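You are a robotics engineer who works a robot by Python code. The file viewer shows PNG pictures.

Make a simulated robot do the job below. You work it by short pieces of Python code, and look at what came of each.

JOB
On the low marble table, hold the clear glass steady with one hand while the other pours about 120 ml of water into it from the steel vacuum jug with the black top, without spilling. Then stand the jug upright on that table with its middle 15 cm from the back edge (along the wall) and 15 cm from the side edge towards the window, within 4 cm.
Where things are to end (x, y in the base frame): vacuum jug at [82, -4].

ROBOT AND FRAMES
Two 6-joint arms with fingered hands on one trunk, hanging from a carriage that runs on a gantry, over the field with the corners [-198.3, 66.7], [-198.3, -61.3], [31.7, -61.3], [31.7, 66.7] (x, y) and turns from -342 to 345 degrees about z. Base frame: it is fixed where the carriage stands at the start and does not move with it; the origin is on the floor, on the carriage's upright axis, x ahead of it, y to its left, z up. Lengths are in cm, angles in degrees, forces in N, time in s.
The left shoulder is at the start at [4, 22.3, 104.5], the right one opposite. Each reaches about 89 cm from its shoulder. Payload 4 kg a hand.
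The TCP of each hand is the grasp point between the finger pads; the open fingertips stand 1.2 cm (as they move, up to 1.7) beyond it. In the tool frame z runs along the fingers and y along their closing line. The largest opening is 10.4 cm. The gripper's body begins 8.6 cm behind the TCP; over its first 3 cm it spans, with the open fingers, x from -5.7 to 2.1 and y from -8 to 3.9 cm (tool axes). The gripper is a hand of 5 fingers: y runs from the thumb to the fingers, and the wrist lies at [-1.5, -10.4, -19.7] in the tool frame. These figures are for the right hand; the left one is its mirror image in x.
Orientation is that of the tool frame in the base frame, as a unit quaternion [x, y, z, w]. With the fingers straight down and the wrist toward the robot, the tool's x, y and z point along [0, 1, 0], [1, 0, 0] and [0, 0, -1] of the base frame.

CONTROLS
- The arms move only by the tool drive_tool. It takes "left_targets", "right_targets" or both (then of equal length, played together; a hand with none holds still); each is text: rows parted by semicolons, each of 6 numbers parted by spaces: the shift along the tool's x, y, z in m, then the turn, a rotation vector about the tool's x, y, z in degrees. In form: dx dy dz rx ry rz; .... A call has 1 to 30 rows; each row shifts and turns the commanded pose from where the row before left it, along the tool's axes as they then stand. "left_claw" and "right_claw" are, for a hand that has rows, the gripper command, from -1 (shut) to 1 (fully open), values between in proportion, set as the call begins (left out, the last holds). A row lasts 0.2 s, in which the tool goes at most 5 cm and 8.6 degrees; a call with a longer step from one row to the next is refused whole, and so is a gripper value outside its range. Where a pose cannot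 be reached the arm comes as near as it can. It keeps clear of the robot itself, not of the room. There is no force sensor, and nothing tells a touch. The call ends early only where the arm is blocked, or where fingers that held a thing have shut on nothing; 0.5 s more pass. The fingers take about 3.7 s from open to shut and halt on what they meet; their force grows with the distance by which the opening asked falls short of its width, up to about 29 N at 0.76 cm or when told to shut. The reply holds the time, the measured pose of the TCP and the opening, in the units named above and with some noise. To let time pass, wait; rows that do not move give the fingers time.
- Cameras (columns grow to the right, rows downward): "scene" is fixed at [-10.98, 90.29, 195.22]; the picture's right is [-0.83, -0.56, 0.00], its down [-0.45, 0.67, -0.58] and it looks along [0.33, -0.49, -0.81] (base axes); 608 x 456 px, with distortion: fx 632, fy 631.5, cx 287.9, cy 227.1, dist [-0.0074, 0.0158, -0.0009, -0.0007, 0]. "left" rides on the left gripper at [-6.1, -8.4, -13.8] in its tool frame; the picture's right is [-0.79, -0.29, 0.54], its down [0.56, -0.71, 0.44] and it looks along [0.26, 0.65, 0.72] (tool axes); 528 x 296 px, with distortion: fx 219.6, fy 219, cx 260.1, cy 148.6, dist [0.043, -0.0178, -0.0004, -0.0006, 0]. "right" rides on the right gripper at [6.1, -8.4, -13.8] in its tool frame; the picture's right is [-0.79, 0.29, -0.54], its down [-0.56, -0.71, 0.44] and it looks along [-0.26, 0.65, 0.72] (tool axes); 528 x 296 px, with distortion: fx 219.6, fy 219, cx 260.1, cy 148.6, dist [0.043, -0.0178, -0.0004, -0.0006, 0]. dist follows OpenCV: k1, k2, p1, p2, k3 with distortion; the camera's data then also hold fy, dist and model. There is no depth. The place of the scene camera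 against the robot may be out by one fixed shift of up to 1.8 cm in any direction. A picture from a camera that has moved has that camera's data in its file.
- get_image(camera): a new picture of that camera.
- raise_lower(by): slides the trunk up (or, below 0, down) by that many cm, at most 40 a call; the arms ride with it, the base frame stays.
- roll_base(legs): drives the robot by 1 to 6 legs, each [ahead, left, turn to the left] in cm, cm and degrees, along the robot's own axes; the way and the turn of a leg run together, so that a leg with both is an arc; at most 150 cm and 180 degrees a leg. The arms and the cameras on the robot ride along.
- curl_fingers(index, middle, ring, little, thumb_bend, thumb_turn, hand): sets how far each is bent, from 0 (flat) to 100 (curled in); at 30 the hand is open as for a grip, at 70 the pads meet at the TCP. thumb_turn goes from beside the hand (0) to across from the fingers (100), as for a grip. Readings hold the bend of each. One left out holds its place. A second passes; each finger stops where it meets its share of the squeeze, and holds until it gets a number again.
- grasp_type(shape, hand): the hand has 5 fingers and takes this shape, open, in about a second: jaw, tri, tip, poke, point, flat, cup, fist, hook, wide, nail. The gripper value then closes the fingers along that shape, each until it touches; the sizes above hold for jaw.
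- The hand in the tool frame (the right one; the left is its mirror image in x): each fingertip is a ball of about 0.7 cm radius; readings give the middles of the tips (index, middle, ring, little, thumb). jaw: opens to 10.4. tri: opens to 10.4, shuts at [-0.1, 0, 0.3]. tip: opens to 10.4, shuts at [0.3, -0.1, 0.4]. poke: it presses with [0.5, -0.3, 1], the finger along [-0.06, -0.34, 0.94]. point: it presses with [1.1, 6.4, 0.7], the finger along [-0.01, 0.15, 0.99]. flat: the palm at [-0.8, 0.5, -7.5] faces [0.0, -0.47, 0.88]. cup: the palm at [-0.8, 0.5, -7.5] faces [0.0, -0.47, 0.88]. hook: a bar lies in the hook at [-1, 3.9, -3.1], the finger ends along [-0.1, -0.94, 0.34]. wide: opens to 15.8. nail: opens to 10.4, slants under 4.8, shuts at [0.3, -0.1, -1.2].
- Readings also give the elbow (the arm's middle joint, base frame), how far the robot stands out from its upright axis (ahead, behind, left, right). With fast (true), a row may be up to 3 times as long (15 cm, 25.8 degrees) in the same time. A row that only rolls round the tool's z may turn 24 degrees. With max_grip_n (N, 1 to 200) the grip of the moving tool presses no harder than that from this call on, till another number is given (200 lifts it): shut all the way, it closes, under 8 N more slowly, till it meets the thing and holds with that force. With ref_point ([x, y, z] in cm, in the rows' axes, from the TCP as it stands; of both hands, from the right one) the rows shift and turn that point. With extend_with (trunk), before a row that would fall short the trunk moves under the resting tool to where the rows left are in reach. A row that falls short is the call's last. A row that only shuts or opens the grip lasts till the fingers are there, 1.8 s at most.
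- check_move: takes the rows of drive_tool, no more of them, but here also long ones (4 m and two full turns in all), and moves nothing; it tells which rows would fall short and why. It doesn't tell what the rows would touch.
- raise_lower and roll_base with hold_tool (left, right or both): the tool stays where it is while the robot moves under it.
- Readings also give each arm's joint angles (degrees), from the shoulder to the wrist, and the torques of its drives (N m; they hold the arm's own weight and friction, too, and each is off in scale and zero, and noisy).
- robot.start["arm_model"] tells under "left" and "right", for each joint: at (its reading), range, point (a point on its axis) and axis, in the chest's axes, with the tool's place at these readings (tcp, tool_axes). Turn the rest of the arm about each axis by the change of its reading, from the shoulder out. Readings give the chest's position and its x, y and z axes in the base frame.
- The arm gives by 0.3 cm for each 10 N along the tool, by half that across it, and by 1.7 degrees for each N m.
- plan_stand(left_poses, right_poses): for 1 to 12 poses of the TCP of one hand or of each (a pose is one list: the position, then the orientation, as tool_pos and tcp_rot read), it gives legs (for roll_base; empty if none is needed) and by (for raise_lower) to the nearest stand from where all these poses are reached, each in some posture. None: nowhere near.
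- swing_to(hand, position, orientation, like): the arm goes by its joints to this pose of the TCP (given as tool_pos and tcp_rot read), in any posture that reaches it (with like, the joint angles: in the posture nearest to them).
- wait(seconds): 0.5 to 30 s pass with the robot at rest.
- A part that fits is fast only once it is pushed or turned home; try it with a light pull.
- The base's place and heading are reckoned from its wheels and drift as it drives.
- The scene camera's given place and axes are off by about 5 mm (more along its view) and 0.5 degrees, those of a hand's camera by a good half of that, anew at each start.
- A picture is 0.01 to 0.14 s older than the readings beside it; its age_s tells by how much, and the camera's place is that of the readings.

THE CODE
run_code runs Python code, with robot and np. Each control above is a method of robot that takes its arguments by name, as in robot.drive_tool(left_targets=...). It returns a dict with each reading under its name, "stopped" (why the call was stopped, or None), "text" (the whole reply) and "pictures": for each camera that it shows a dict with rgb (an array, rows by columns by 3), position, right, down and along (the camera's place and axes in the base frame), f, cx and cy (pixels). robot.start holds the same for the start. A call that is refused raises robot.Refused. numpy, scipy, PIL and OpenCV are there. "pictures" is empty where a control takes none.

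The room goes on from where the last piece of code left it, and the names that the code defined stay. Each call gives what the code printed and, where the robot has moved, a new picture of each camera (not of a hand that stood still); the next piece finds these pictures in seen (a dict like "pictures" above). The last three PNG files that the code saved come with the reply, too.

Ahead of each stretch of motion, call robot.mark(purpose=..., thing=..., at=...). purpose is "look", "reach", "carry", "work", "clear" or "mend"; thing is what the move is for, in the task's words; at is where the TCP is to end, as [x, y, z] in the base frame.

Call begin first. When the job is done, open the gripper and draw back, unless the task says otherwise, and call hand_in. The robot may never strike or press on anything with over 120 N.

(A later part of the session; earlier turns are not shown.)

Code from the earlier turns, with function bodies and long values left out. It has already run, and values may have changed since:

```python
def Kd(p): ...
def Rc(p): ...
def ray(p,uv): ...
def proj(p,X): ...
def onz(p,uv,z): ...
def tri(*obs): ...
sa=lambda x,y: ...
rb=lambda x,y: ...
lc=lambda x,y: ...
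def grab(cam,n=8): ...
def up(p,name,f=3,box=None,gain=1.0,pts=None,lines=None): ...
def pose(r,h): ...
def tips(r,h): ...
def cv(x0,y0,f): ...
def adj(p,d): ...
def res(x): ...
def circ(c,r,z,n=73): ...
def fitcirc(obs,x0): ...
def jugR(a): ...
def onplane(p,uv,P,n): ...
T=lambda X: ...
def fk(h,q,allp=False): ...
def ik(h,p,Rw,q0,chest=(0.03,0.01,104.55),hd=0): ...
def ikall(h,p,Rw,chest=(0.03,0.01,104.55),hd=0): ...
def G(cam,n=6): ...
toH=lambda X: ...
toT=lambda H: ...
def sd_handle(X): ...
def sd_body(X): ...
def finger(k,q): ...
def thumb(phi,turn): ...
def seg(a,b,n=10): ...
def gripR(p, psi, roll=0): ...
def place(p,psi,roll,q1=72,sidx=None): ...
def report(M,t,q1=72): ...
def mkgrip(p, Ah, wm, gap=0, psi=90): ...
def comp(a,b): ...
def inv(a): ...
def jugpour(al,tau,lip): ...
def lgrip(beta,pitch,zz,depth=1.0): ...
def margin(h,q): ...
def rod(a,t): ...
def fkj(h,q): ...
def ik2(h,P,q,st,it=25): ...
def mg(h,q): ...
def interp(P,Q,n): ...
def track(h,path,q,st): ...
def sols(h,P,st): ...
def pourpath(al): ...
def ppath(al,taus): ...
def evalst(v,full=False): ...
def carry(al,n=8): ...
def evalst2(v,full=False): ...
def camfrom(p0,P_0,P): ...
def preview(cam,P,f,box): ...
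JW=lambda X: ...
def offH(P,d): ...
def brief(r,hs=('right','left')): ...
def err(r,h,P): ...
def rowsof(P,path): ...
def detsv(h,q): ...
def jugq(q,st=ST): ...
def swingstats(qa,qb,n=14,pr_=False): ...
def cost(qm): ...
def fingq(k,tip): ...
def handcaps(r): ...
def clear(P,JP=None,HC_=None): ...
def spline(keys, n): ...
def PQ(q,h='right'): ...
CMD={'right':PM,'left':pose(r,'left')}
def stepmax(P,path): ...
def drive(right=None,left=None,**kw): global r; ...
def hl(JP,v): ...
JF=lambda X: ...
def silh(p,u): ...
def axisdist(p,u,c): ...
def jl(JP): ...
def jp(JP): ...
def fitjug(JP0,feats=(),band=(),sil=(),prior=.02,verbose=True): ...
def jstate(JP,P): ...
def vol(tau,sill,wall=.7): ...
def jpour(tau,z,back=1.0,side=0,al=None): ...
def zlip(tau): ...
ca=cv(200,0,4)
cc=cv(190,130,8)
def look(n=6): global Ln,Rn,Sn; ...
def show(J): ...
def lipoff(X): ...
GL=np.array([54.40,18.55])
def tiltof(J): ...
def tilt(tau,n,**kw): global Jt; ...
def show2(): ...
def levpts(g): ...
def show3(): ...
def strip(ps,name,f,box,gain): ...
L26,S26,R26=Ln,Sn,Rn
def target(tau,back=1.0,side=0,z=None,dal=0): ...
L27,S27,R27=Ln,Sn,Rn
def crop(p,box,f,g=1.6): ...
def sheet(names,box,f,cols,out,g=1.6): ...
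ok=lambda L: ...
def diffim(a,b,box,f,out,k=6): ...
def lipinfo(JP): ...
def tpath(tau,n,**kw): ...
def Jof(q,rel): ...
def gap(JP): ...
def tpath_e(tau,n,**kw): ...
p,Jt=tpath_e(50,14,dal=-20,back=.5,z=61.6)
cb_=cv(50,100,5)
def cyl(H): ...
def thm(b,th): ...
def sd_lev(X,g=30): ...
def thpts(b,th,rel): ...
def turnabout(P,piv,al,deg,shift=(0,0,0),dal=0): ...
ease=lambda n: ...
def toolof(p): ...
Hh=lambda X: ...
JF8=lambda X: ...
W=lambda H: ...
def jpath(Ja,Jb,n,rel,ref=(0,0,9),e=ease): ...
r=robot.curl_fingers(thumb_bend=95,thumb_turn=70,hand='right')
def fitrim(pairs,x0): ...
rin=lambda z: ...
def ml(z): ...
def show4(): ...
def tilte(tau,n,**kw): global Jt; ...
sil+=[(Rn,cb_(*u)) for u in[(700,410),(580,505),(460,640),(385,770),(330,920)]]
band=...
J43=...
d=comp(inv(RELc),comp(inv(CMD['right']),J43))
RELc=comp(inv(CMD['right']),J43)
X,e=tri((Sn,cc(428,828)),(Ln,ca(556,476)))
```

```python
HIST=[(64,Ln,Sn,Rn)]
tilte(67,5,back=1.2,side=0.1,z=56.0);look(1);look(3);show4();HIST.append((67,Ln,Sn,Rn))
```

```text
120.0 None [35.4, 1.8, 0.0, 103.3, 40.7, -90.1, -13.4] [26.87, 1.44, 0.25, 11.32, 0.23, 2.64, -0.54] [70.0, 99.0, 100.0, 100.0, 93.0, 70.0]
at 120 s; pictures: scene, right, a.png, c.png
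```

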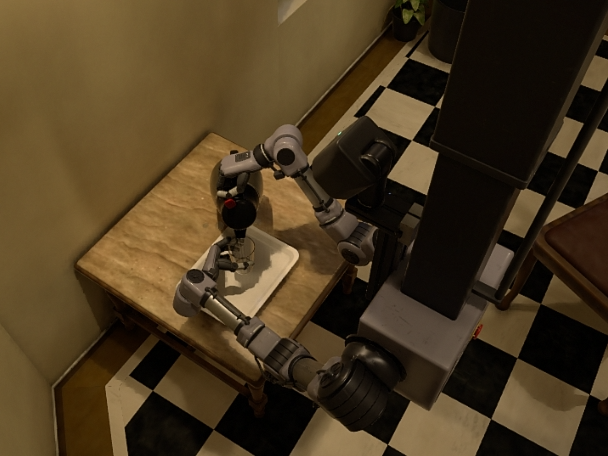

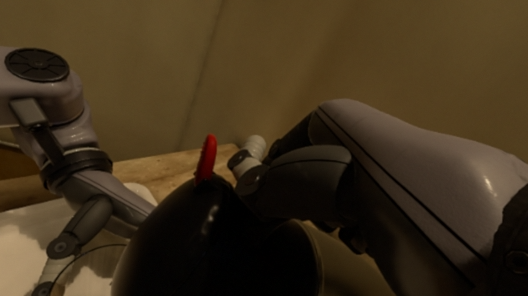

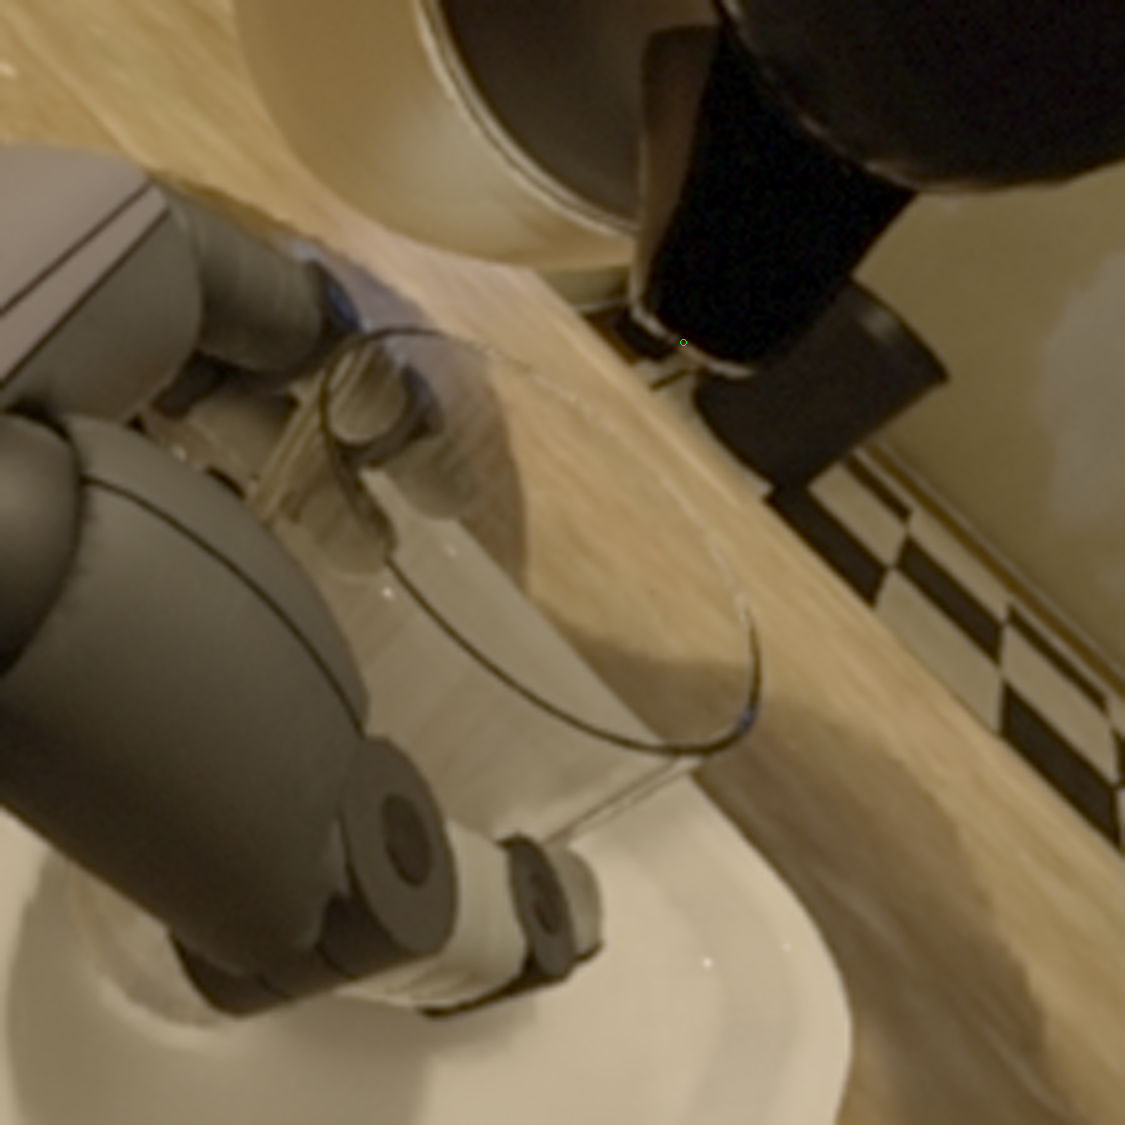

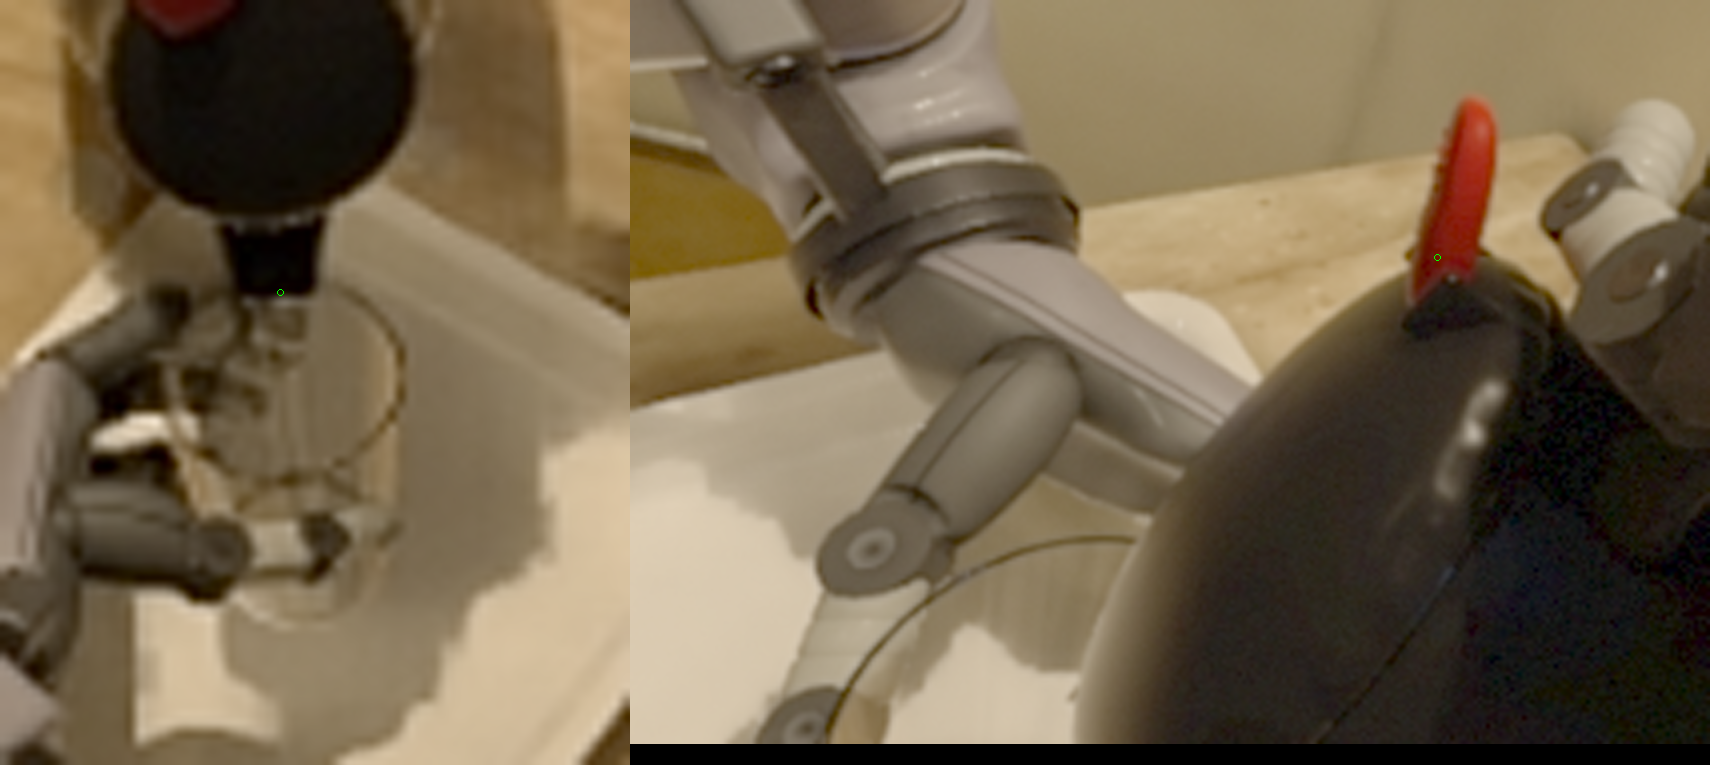

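```python
tilte(70,5,back=1.2,side=0.1,z=55.8);look(1);look(3);show4();HIST.append((70,Ln,Sn,Rn))
```

```text
121.5 None [34.6, -0.1, 0.0, 105.5, 37.4, -90.7, -15.4] [26.37, 1.31, 0.0, 10.91, 0.11, 2.75, -0.49] [70.0, 99.0, 100.0, 100.0, 89.0, 70.0]
at 121 s; pictures: scene, right, a.png, c.png
```

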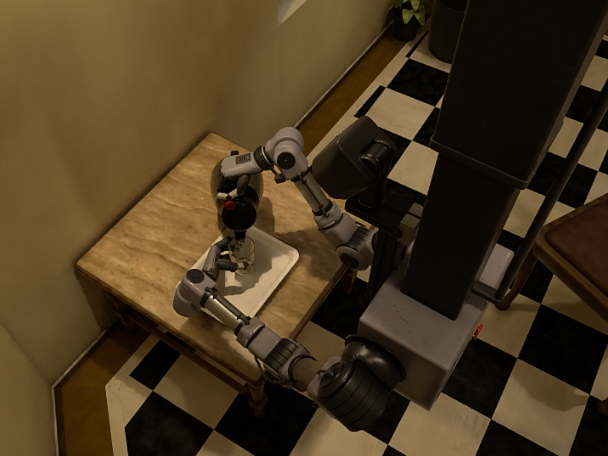

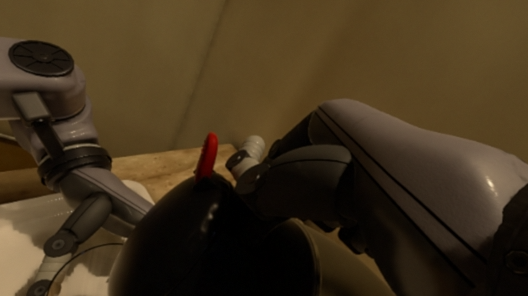

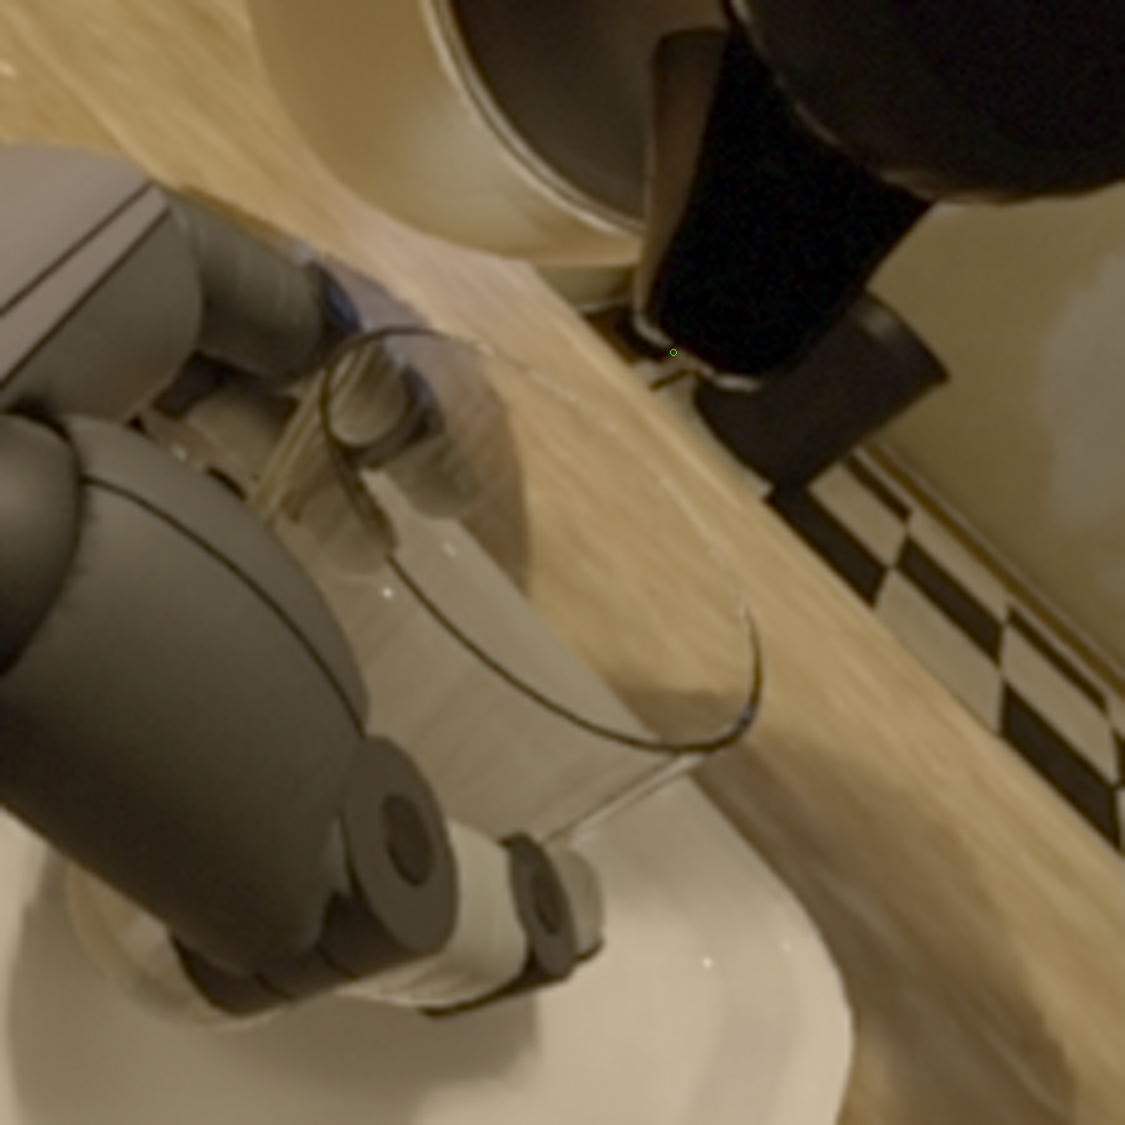

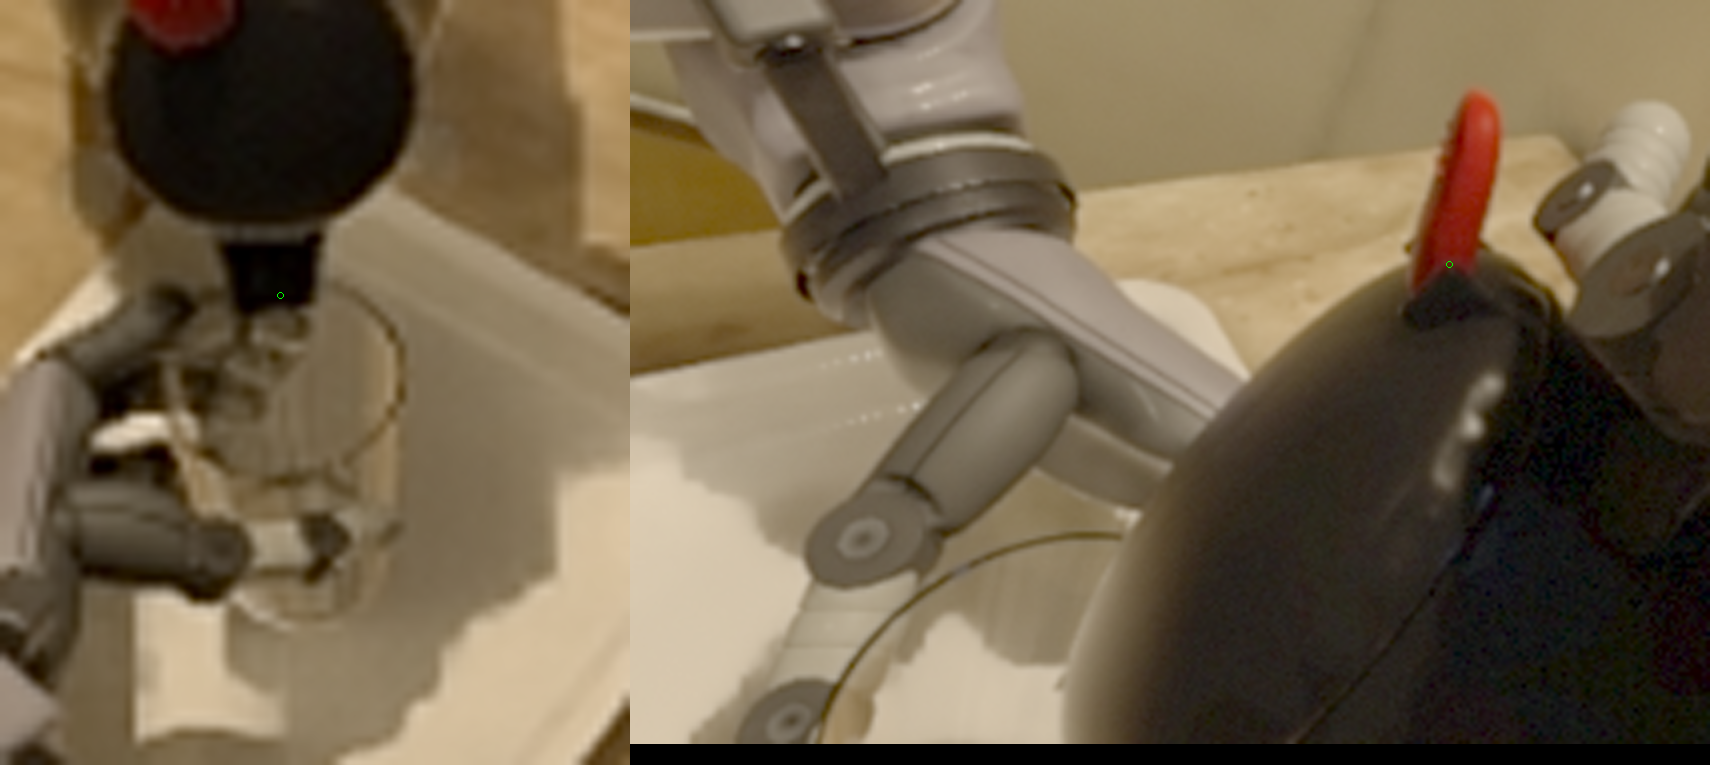

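```python
tilte(73.3,5,back=1.3,side=0.1,z=55.8);look(1);look(3);show4();HIST.append((73,Ln,Sn,Rn))
```

```text
123.0 None [34.3, -2.4, 0.0, 106.9, 33.5, -91.8, -17.9] [26.13, 0.85, 0.31, 10.89, 0.01, 2.86, -0.65] [69.0, 99.0, 99.0, 100.0, 92.0, 70.0]
at 123 s; pictures: scene, right, a.png, c.png
```

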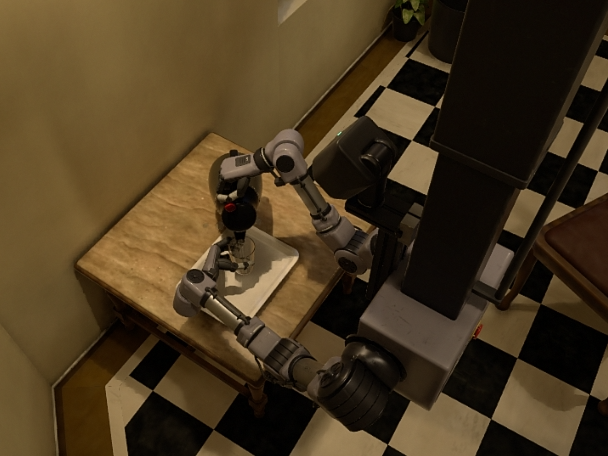

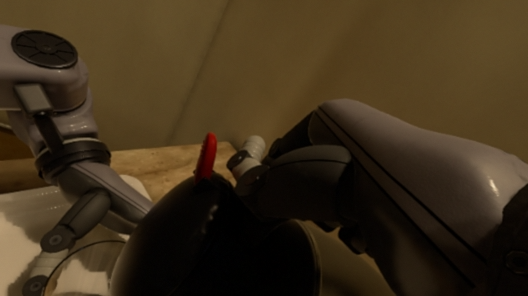

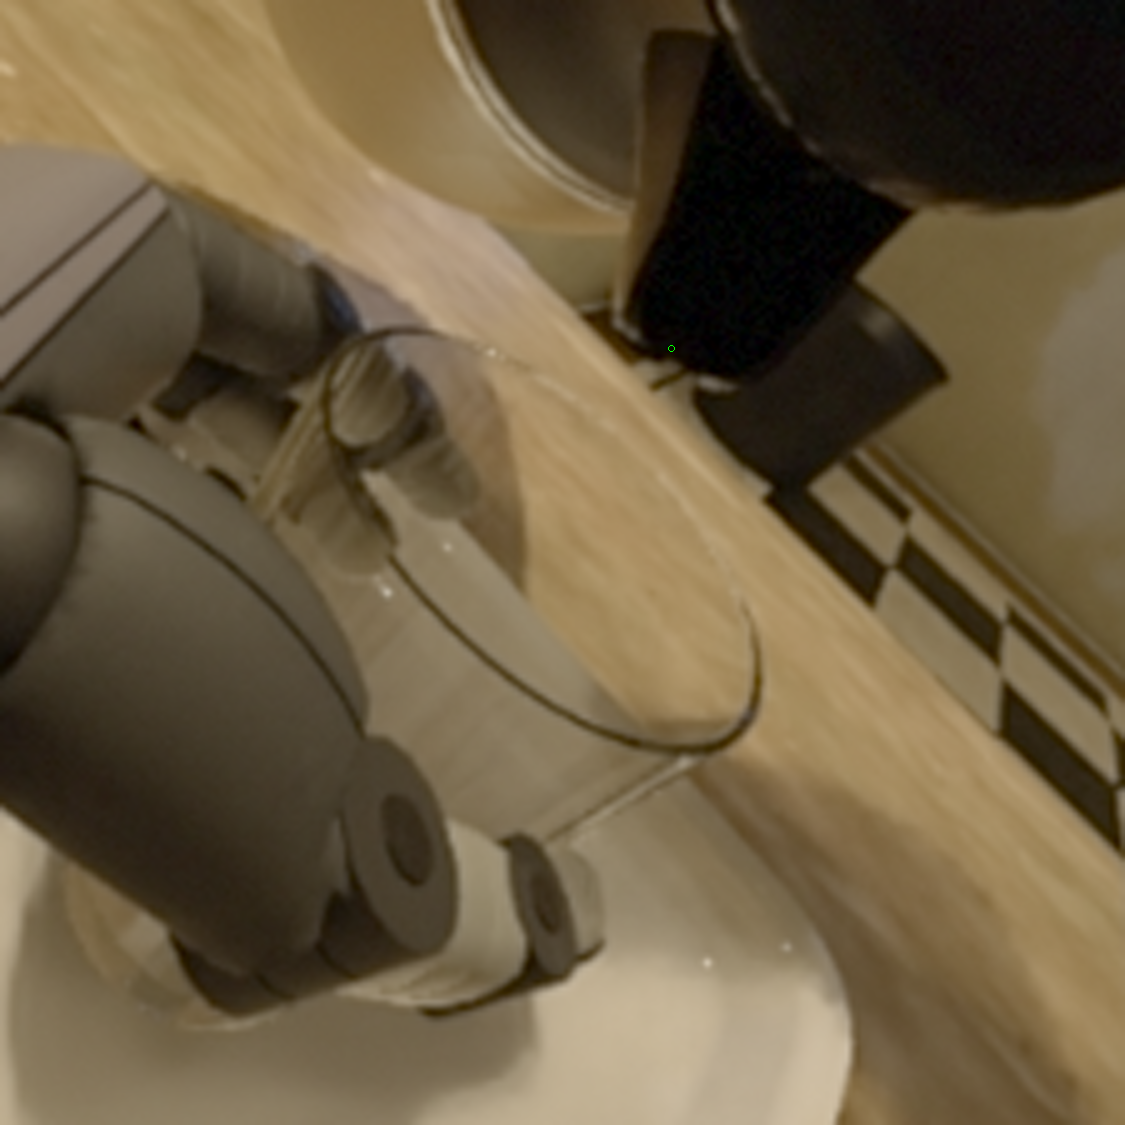

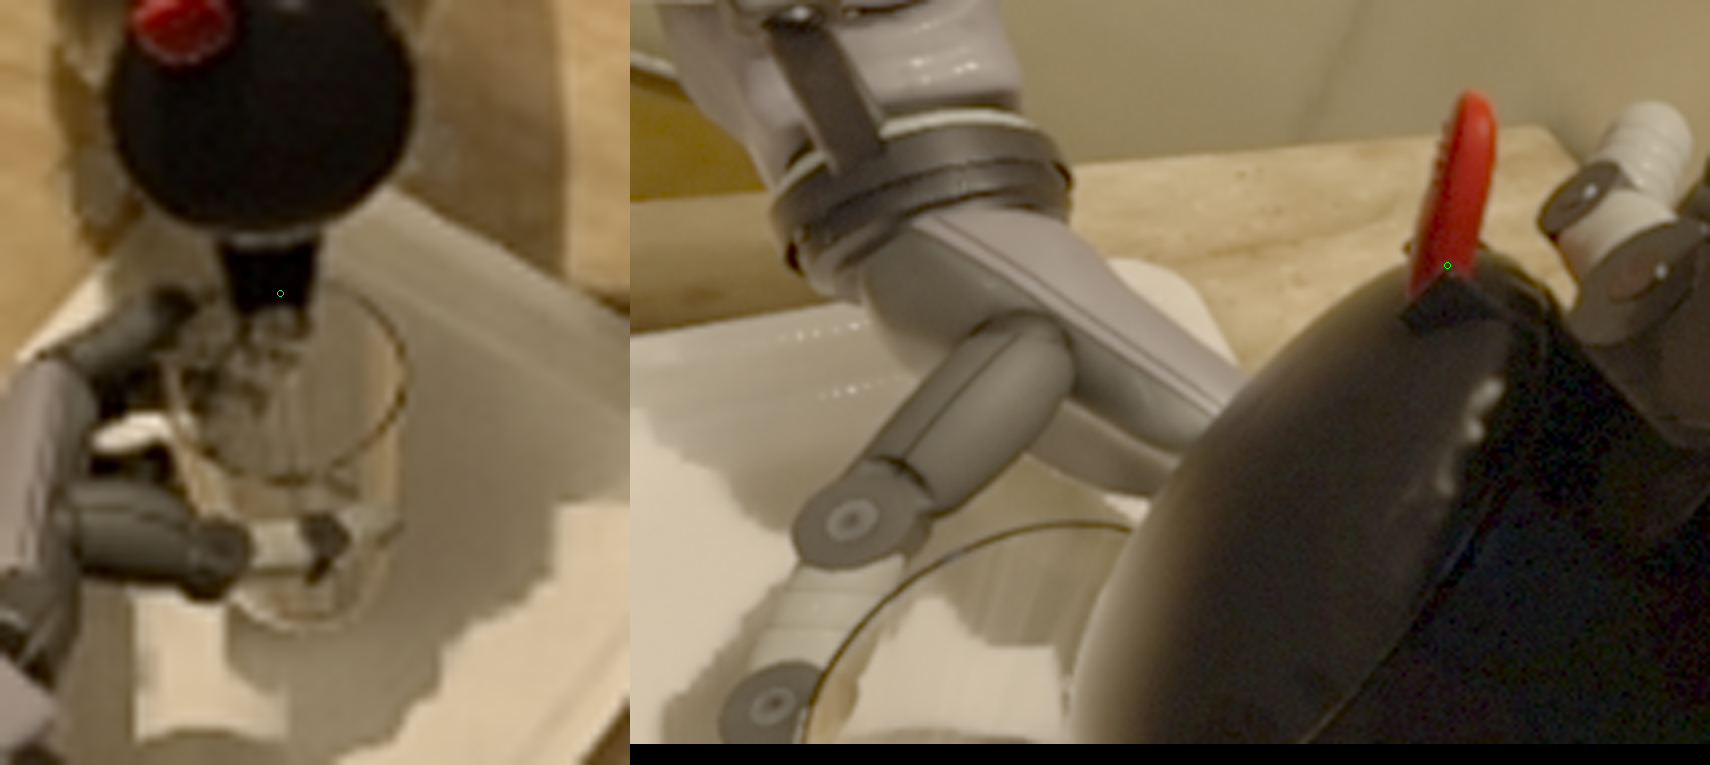

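```python
tilte(76.5,5,back=1.2,side=0.1,z=55.8,dal=1);look(1);look(3);show4();HIST.append((76,Ln,Sn,Rn))
```

```text
124.5 None [34.0, -4.9, 0.0, 108.6, 30.2, -92.9, -21.3] [26.1, -0.26, 0.02, 11.05, -0.12, 2.94, -0.64] [69.0, 99.0, 99.0, 100.0, 89.0, 70.0]
at 124 s; pictures: scene, right, a.png, c.png
```

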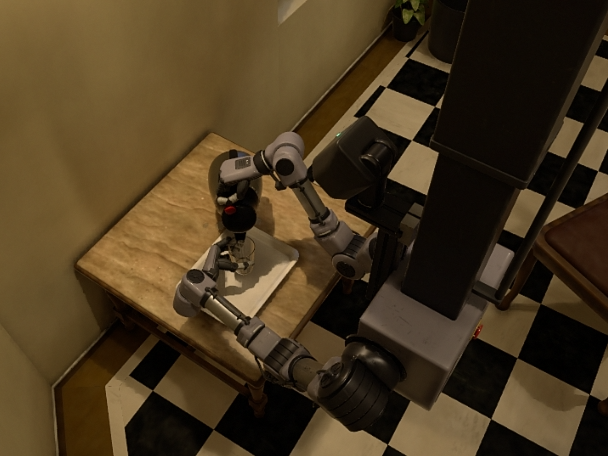

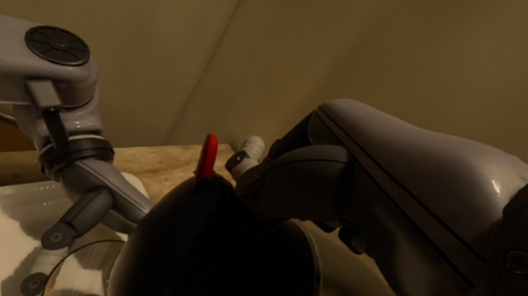

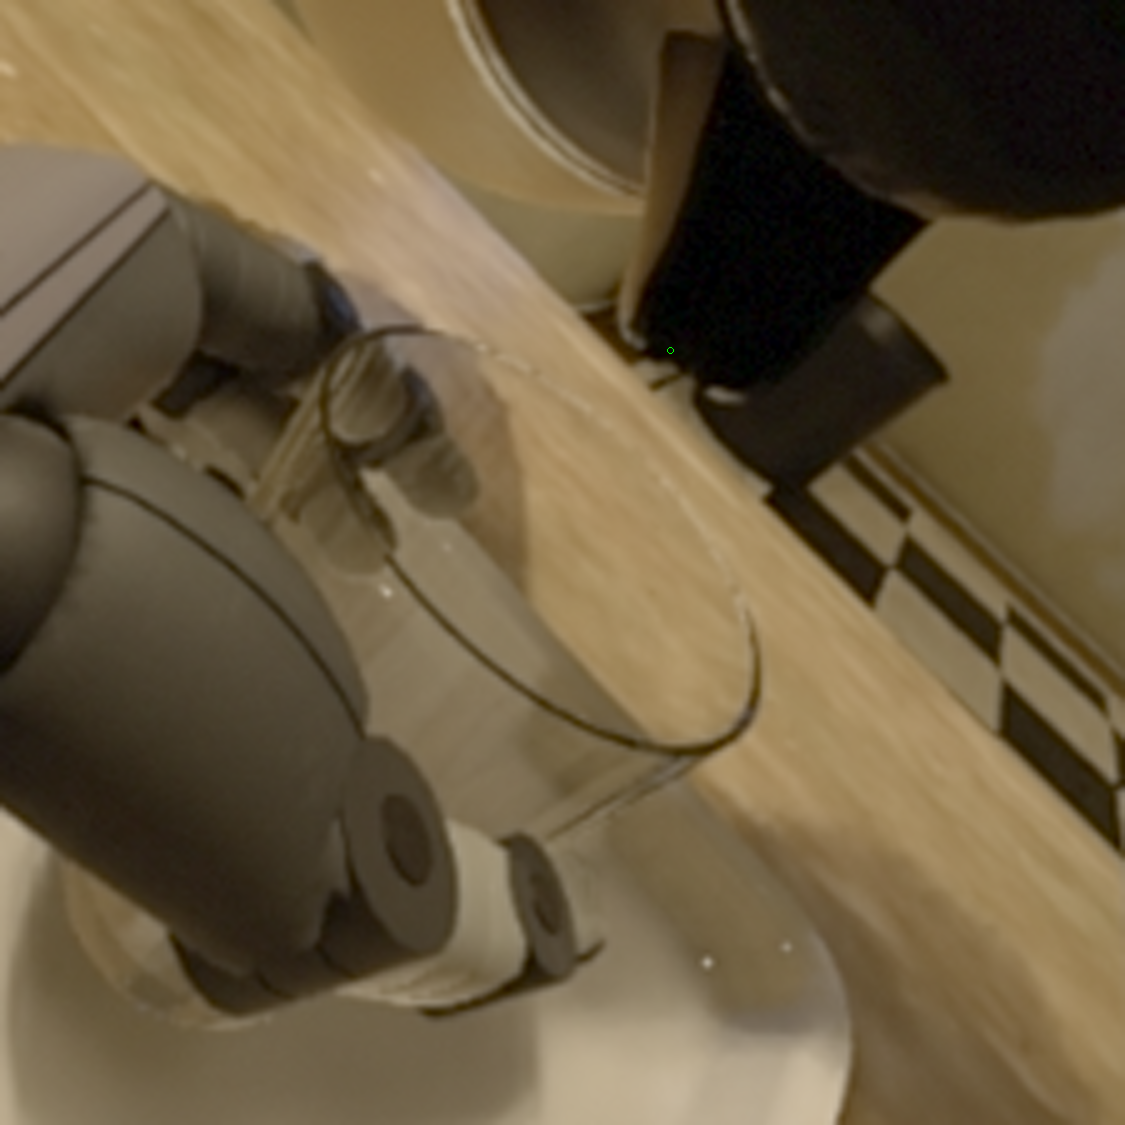

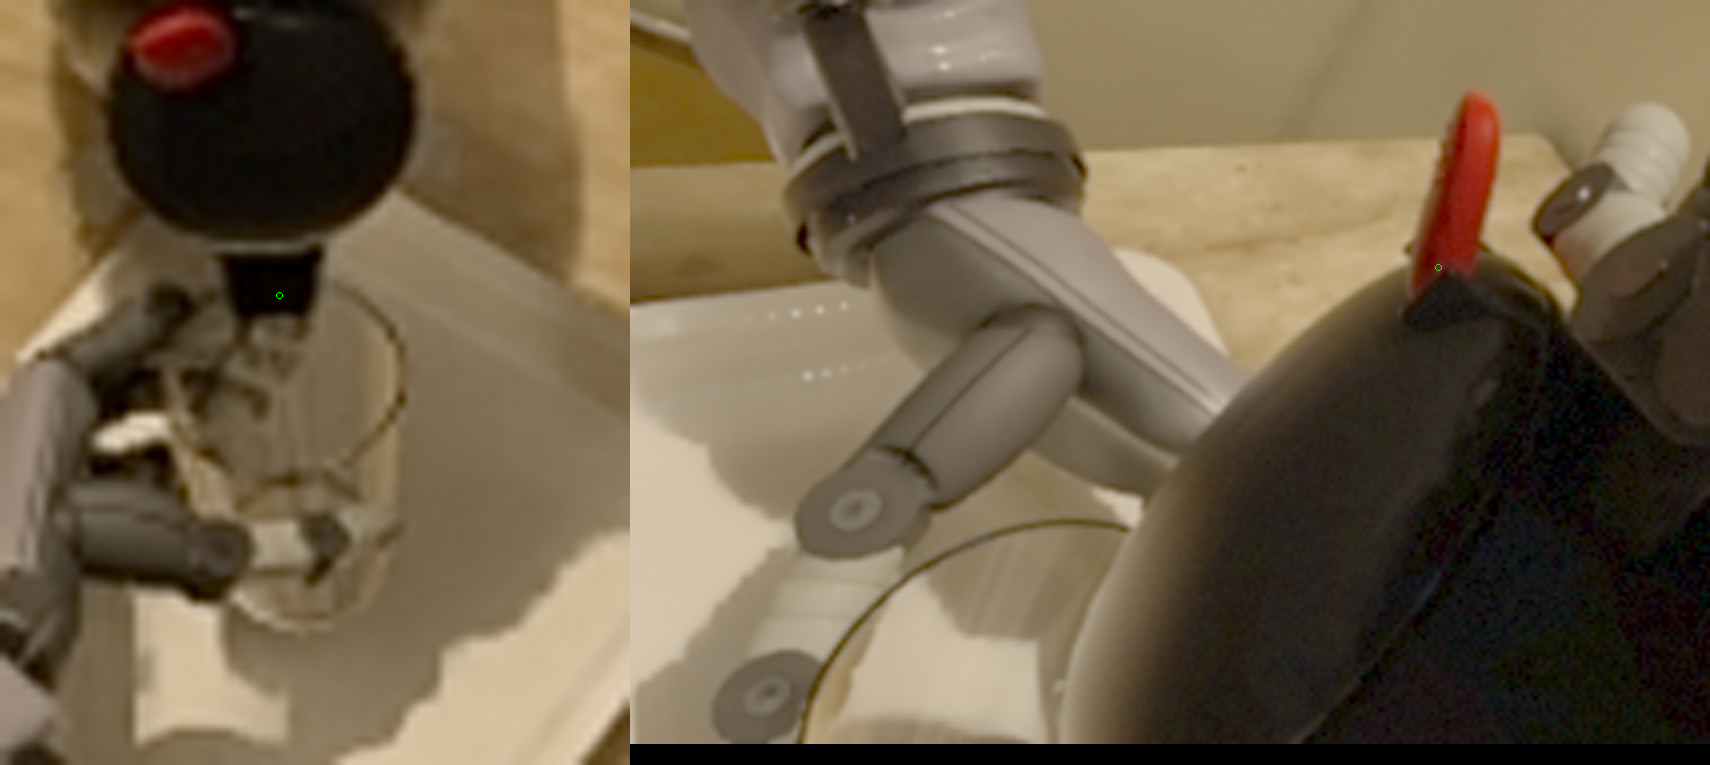

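```python
tilte(79.6,5,back=1.3,side=0.1,z=55.8,dal=2);look(1);look(3);show4();HIST.append((79,Ln,Sn,Rn))
```

```text
126.0 None [34.0, -6.5, 0.0, 109.6, 28.7, -94.0, -25.0] [25.16, -1.74, 0.4, 11.06, 0.04, 3.03, -0.75] [69.0, 99.0, 99.0, 100.0, 92.0, 70.0]
at 126 s; pictures: scene, right, a.png, c.png
```

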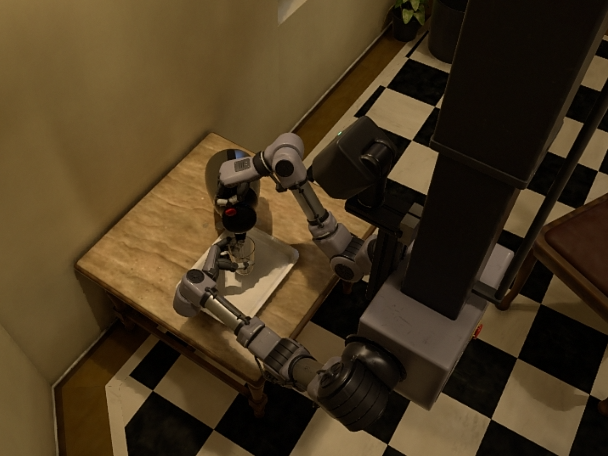

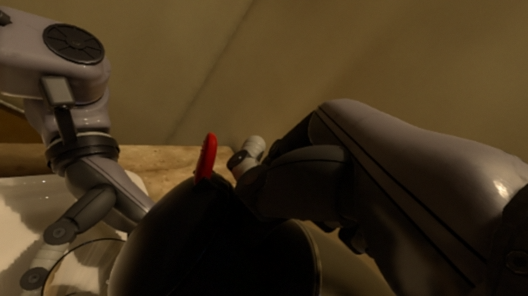

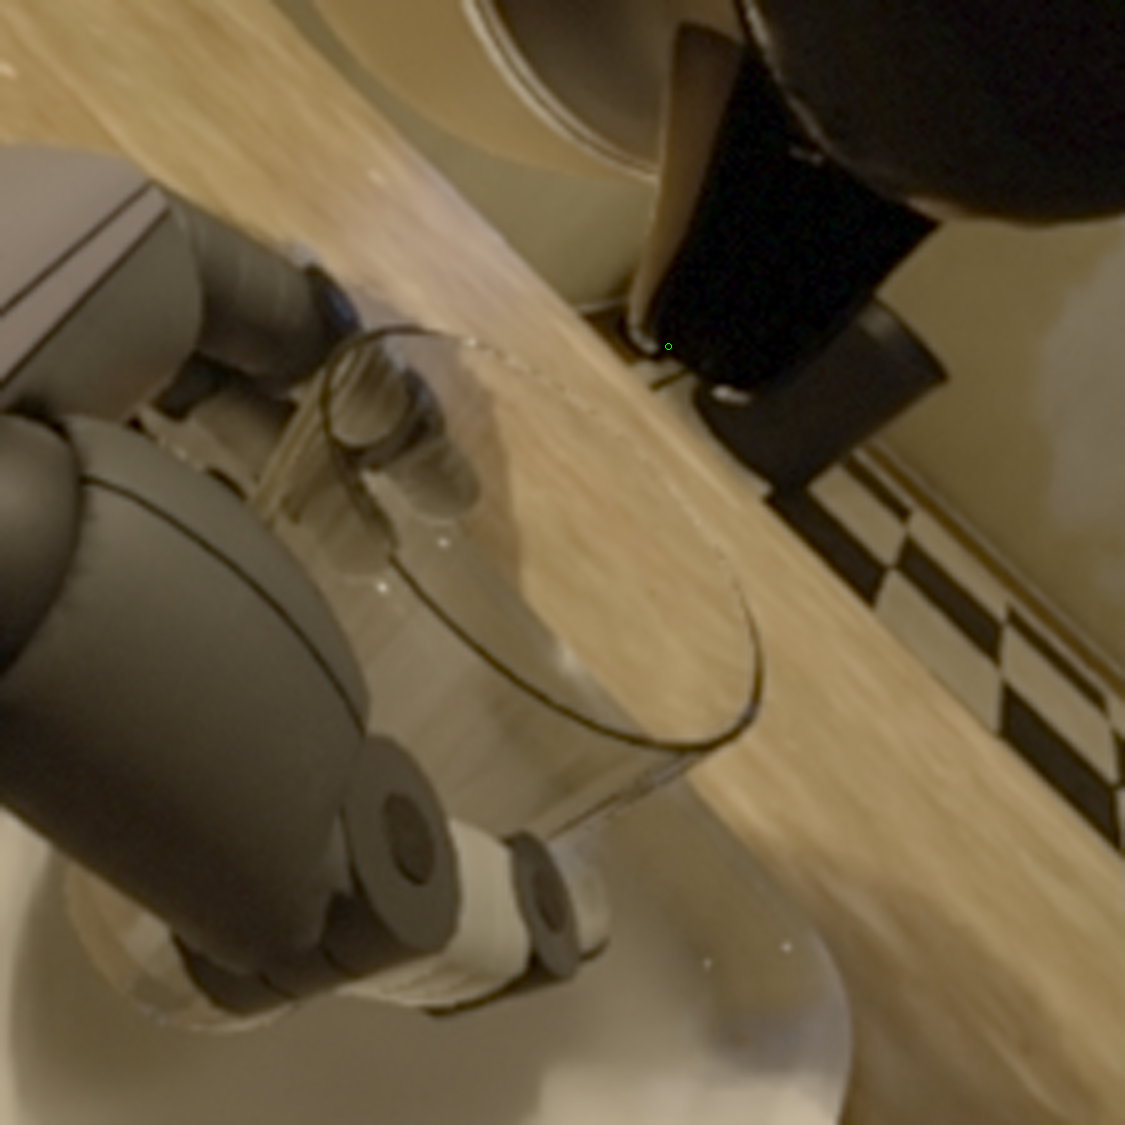

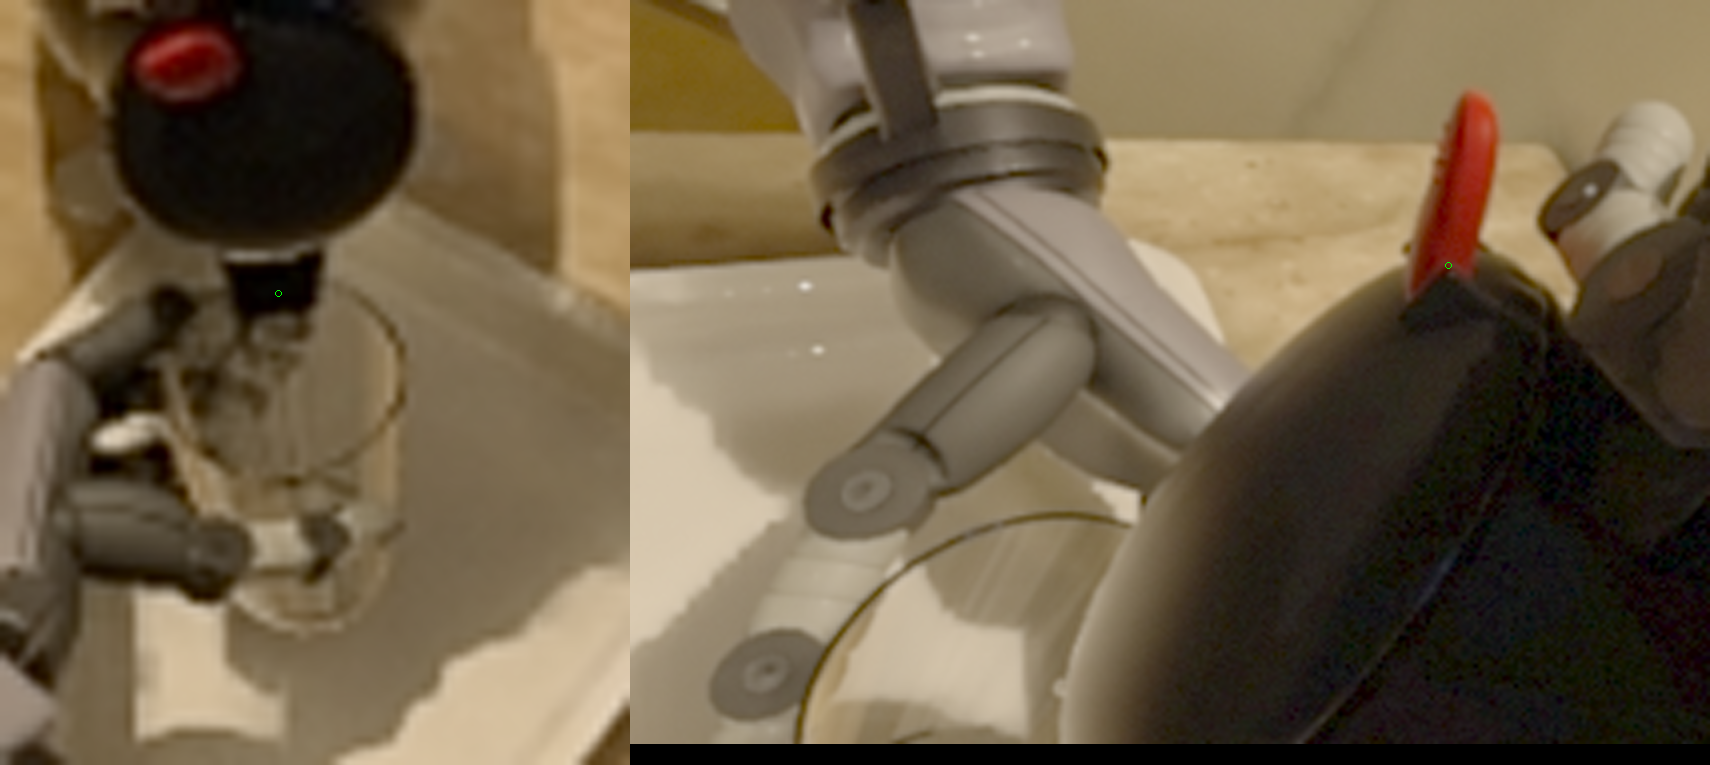

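```python
look(8)
sheet([HIST[-2][1],Ln,L26,L27],(285,60,385,150),7,2,'a.png',3.2)
```

```text
at 126 s; pictures: a.png
```

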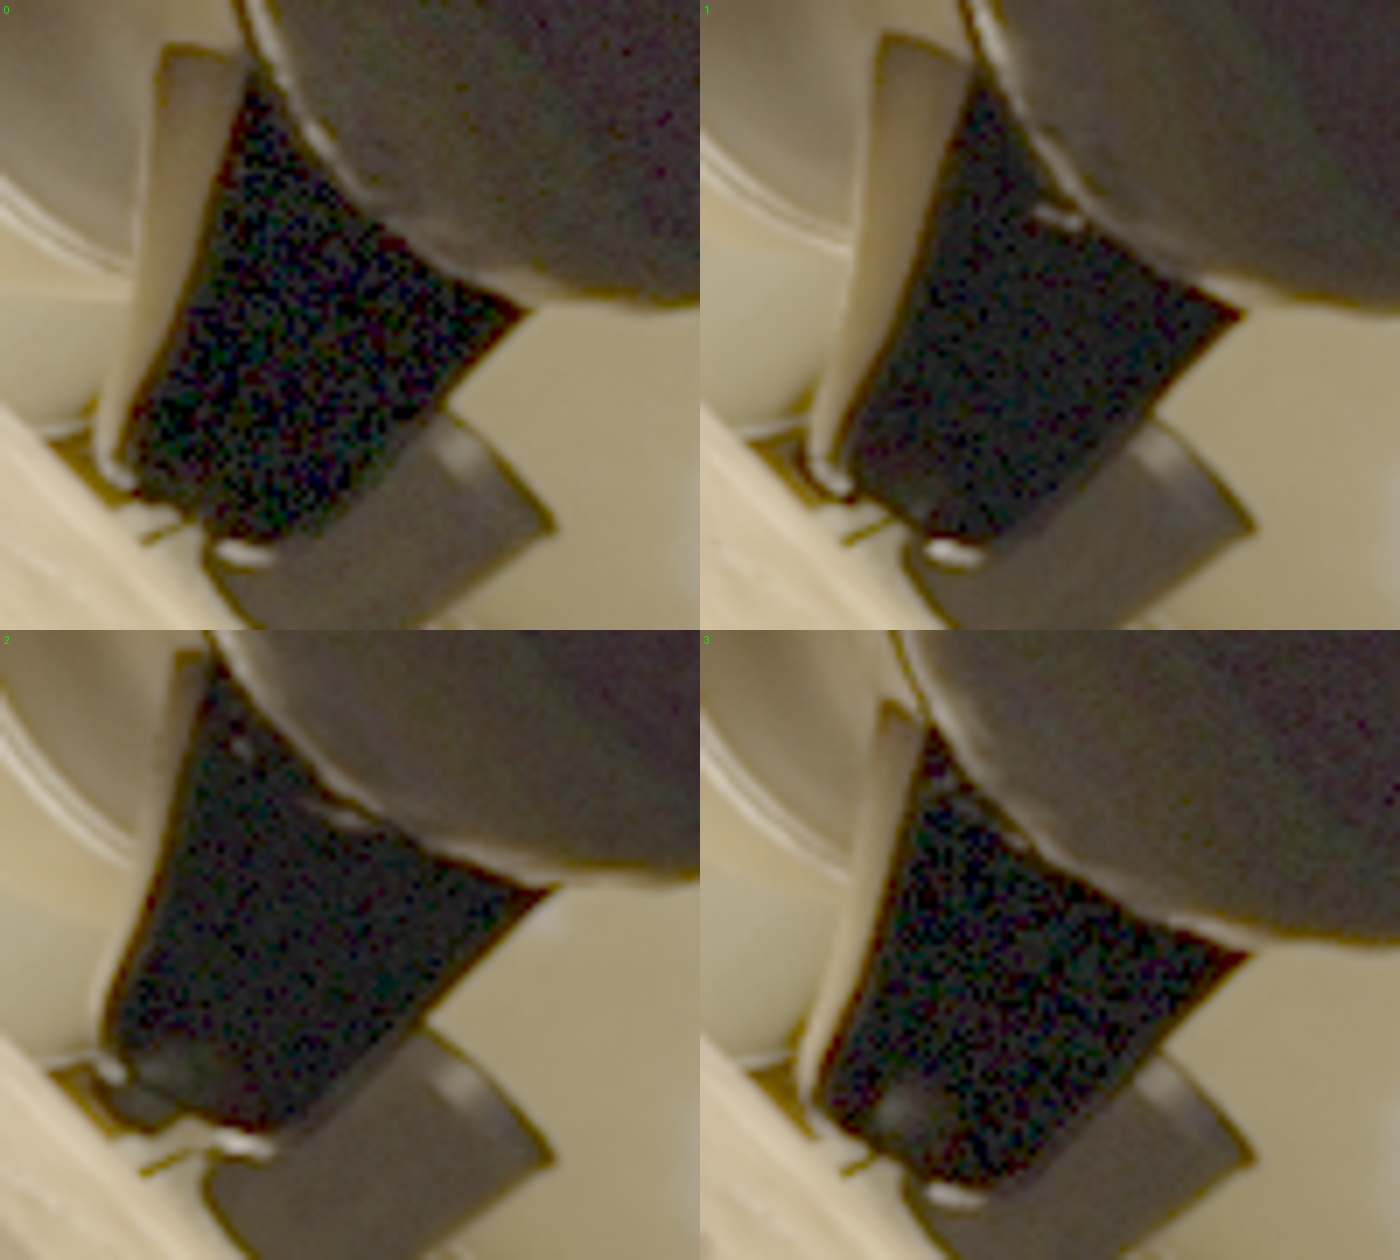

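```python
tilte(82.5,5,back=1.3,side=0.1,z=55.8,dal=2);look(1);look(3);show4();HIST.append((82,Ln,Sn,Rn))
```

```text
127.5 None [33.8, -8.1, 0.0, 110.4, 27.5, -94.8, -28.7] [25.64, -0.58, 0.55, 11.01, -0.03, 3.11, -0.79] [69.0, 99.0, 99.0, 100.0, 89.0, 70.0]
at 128 s; pictures: scene, right, a.png, c.png
```

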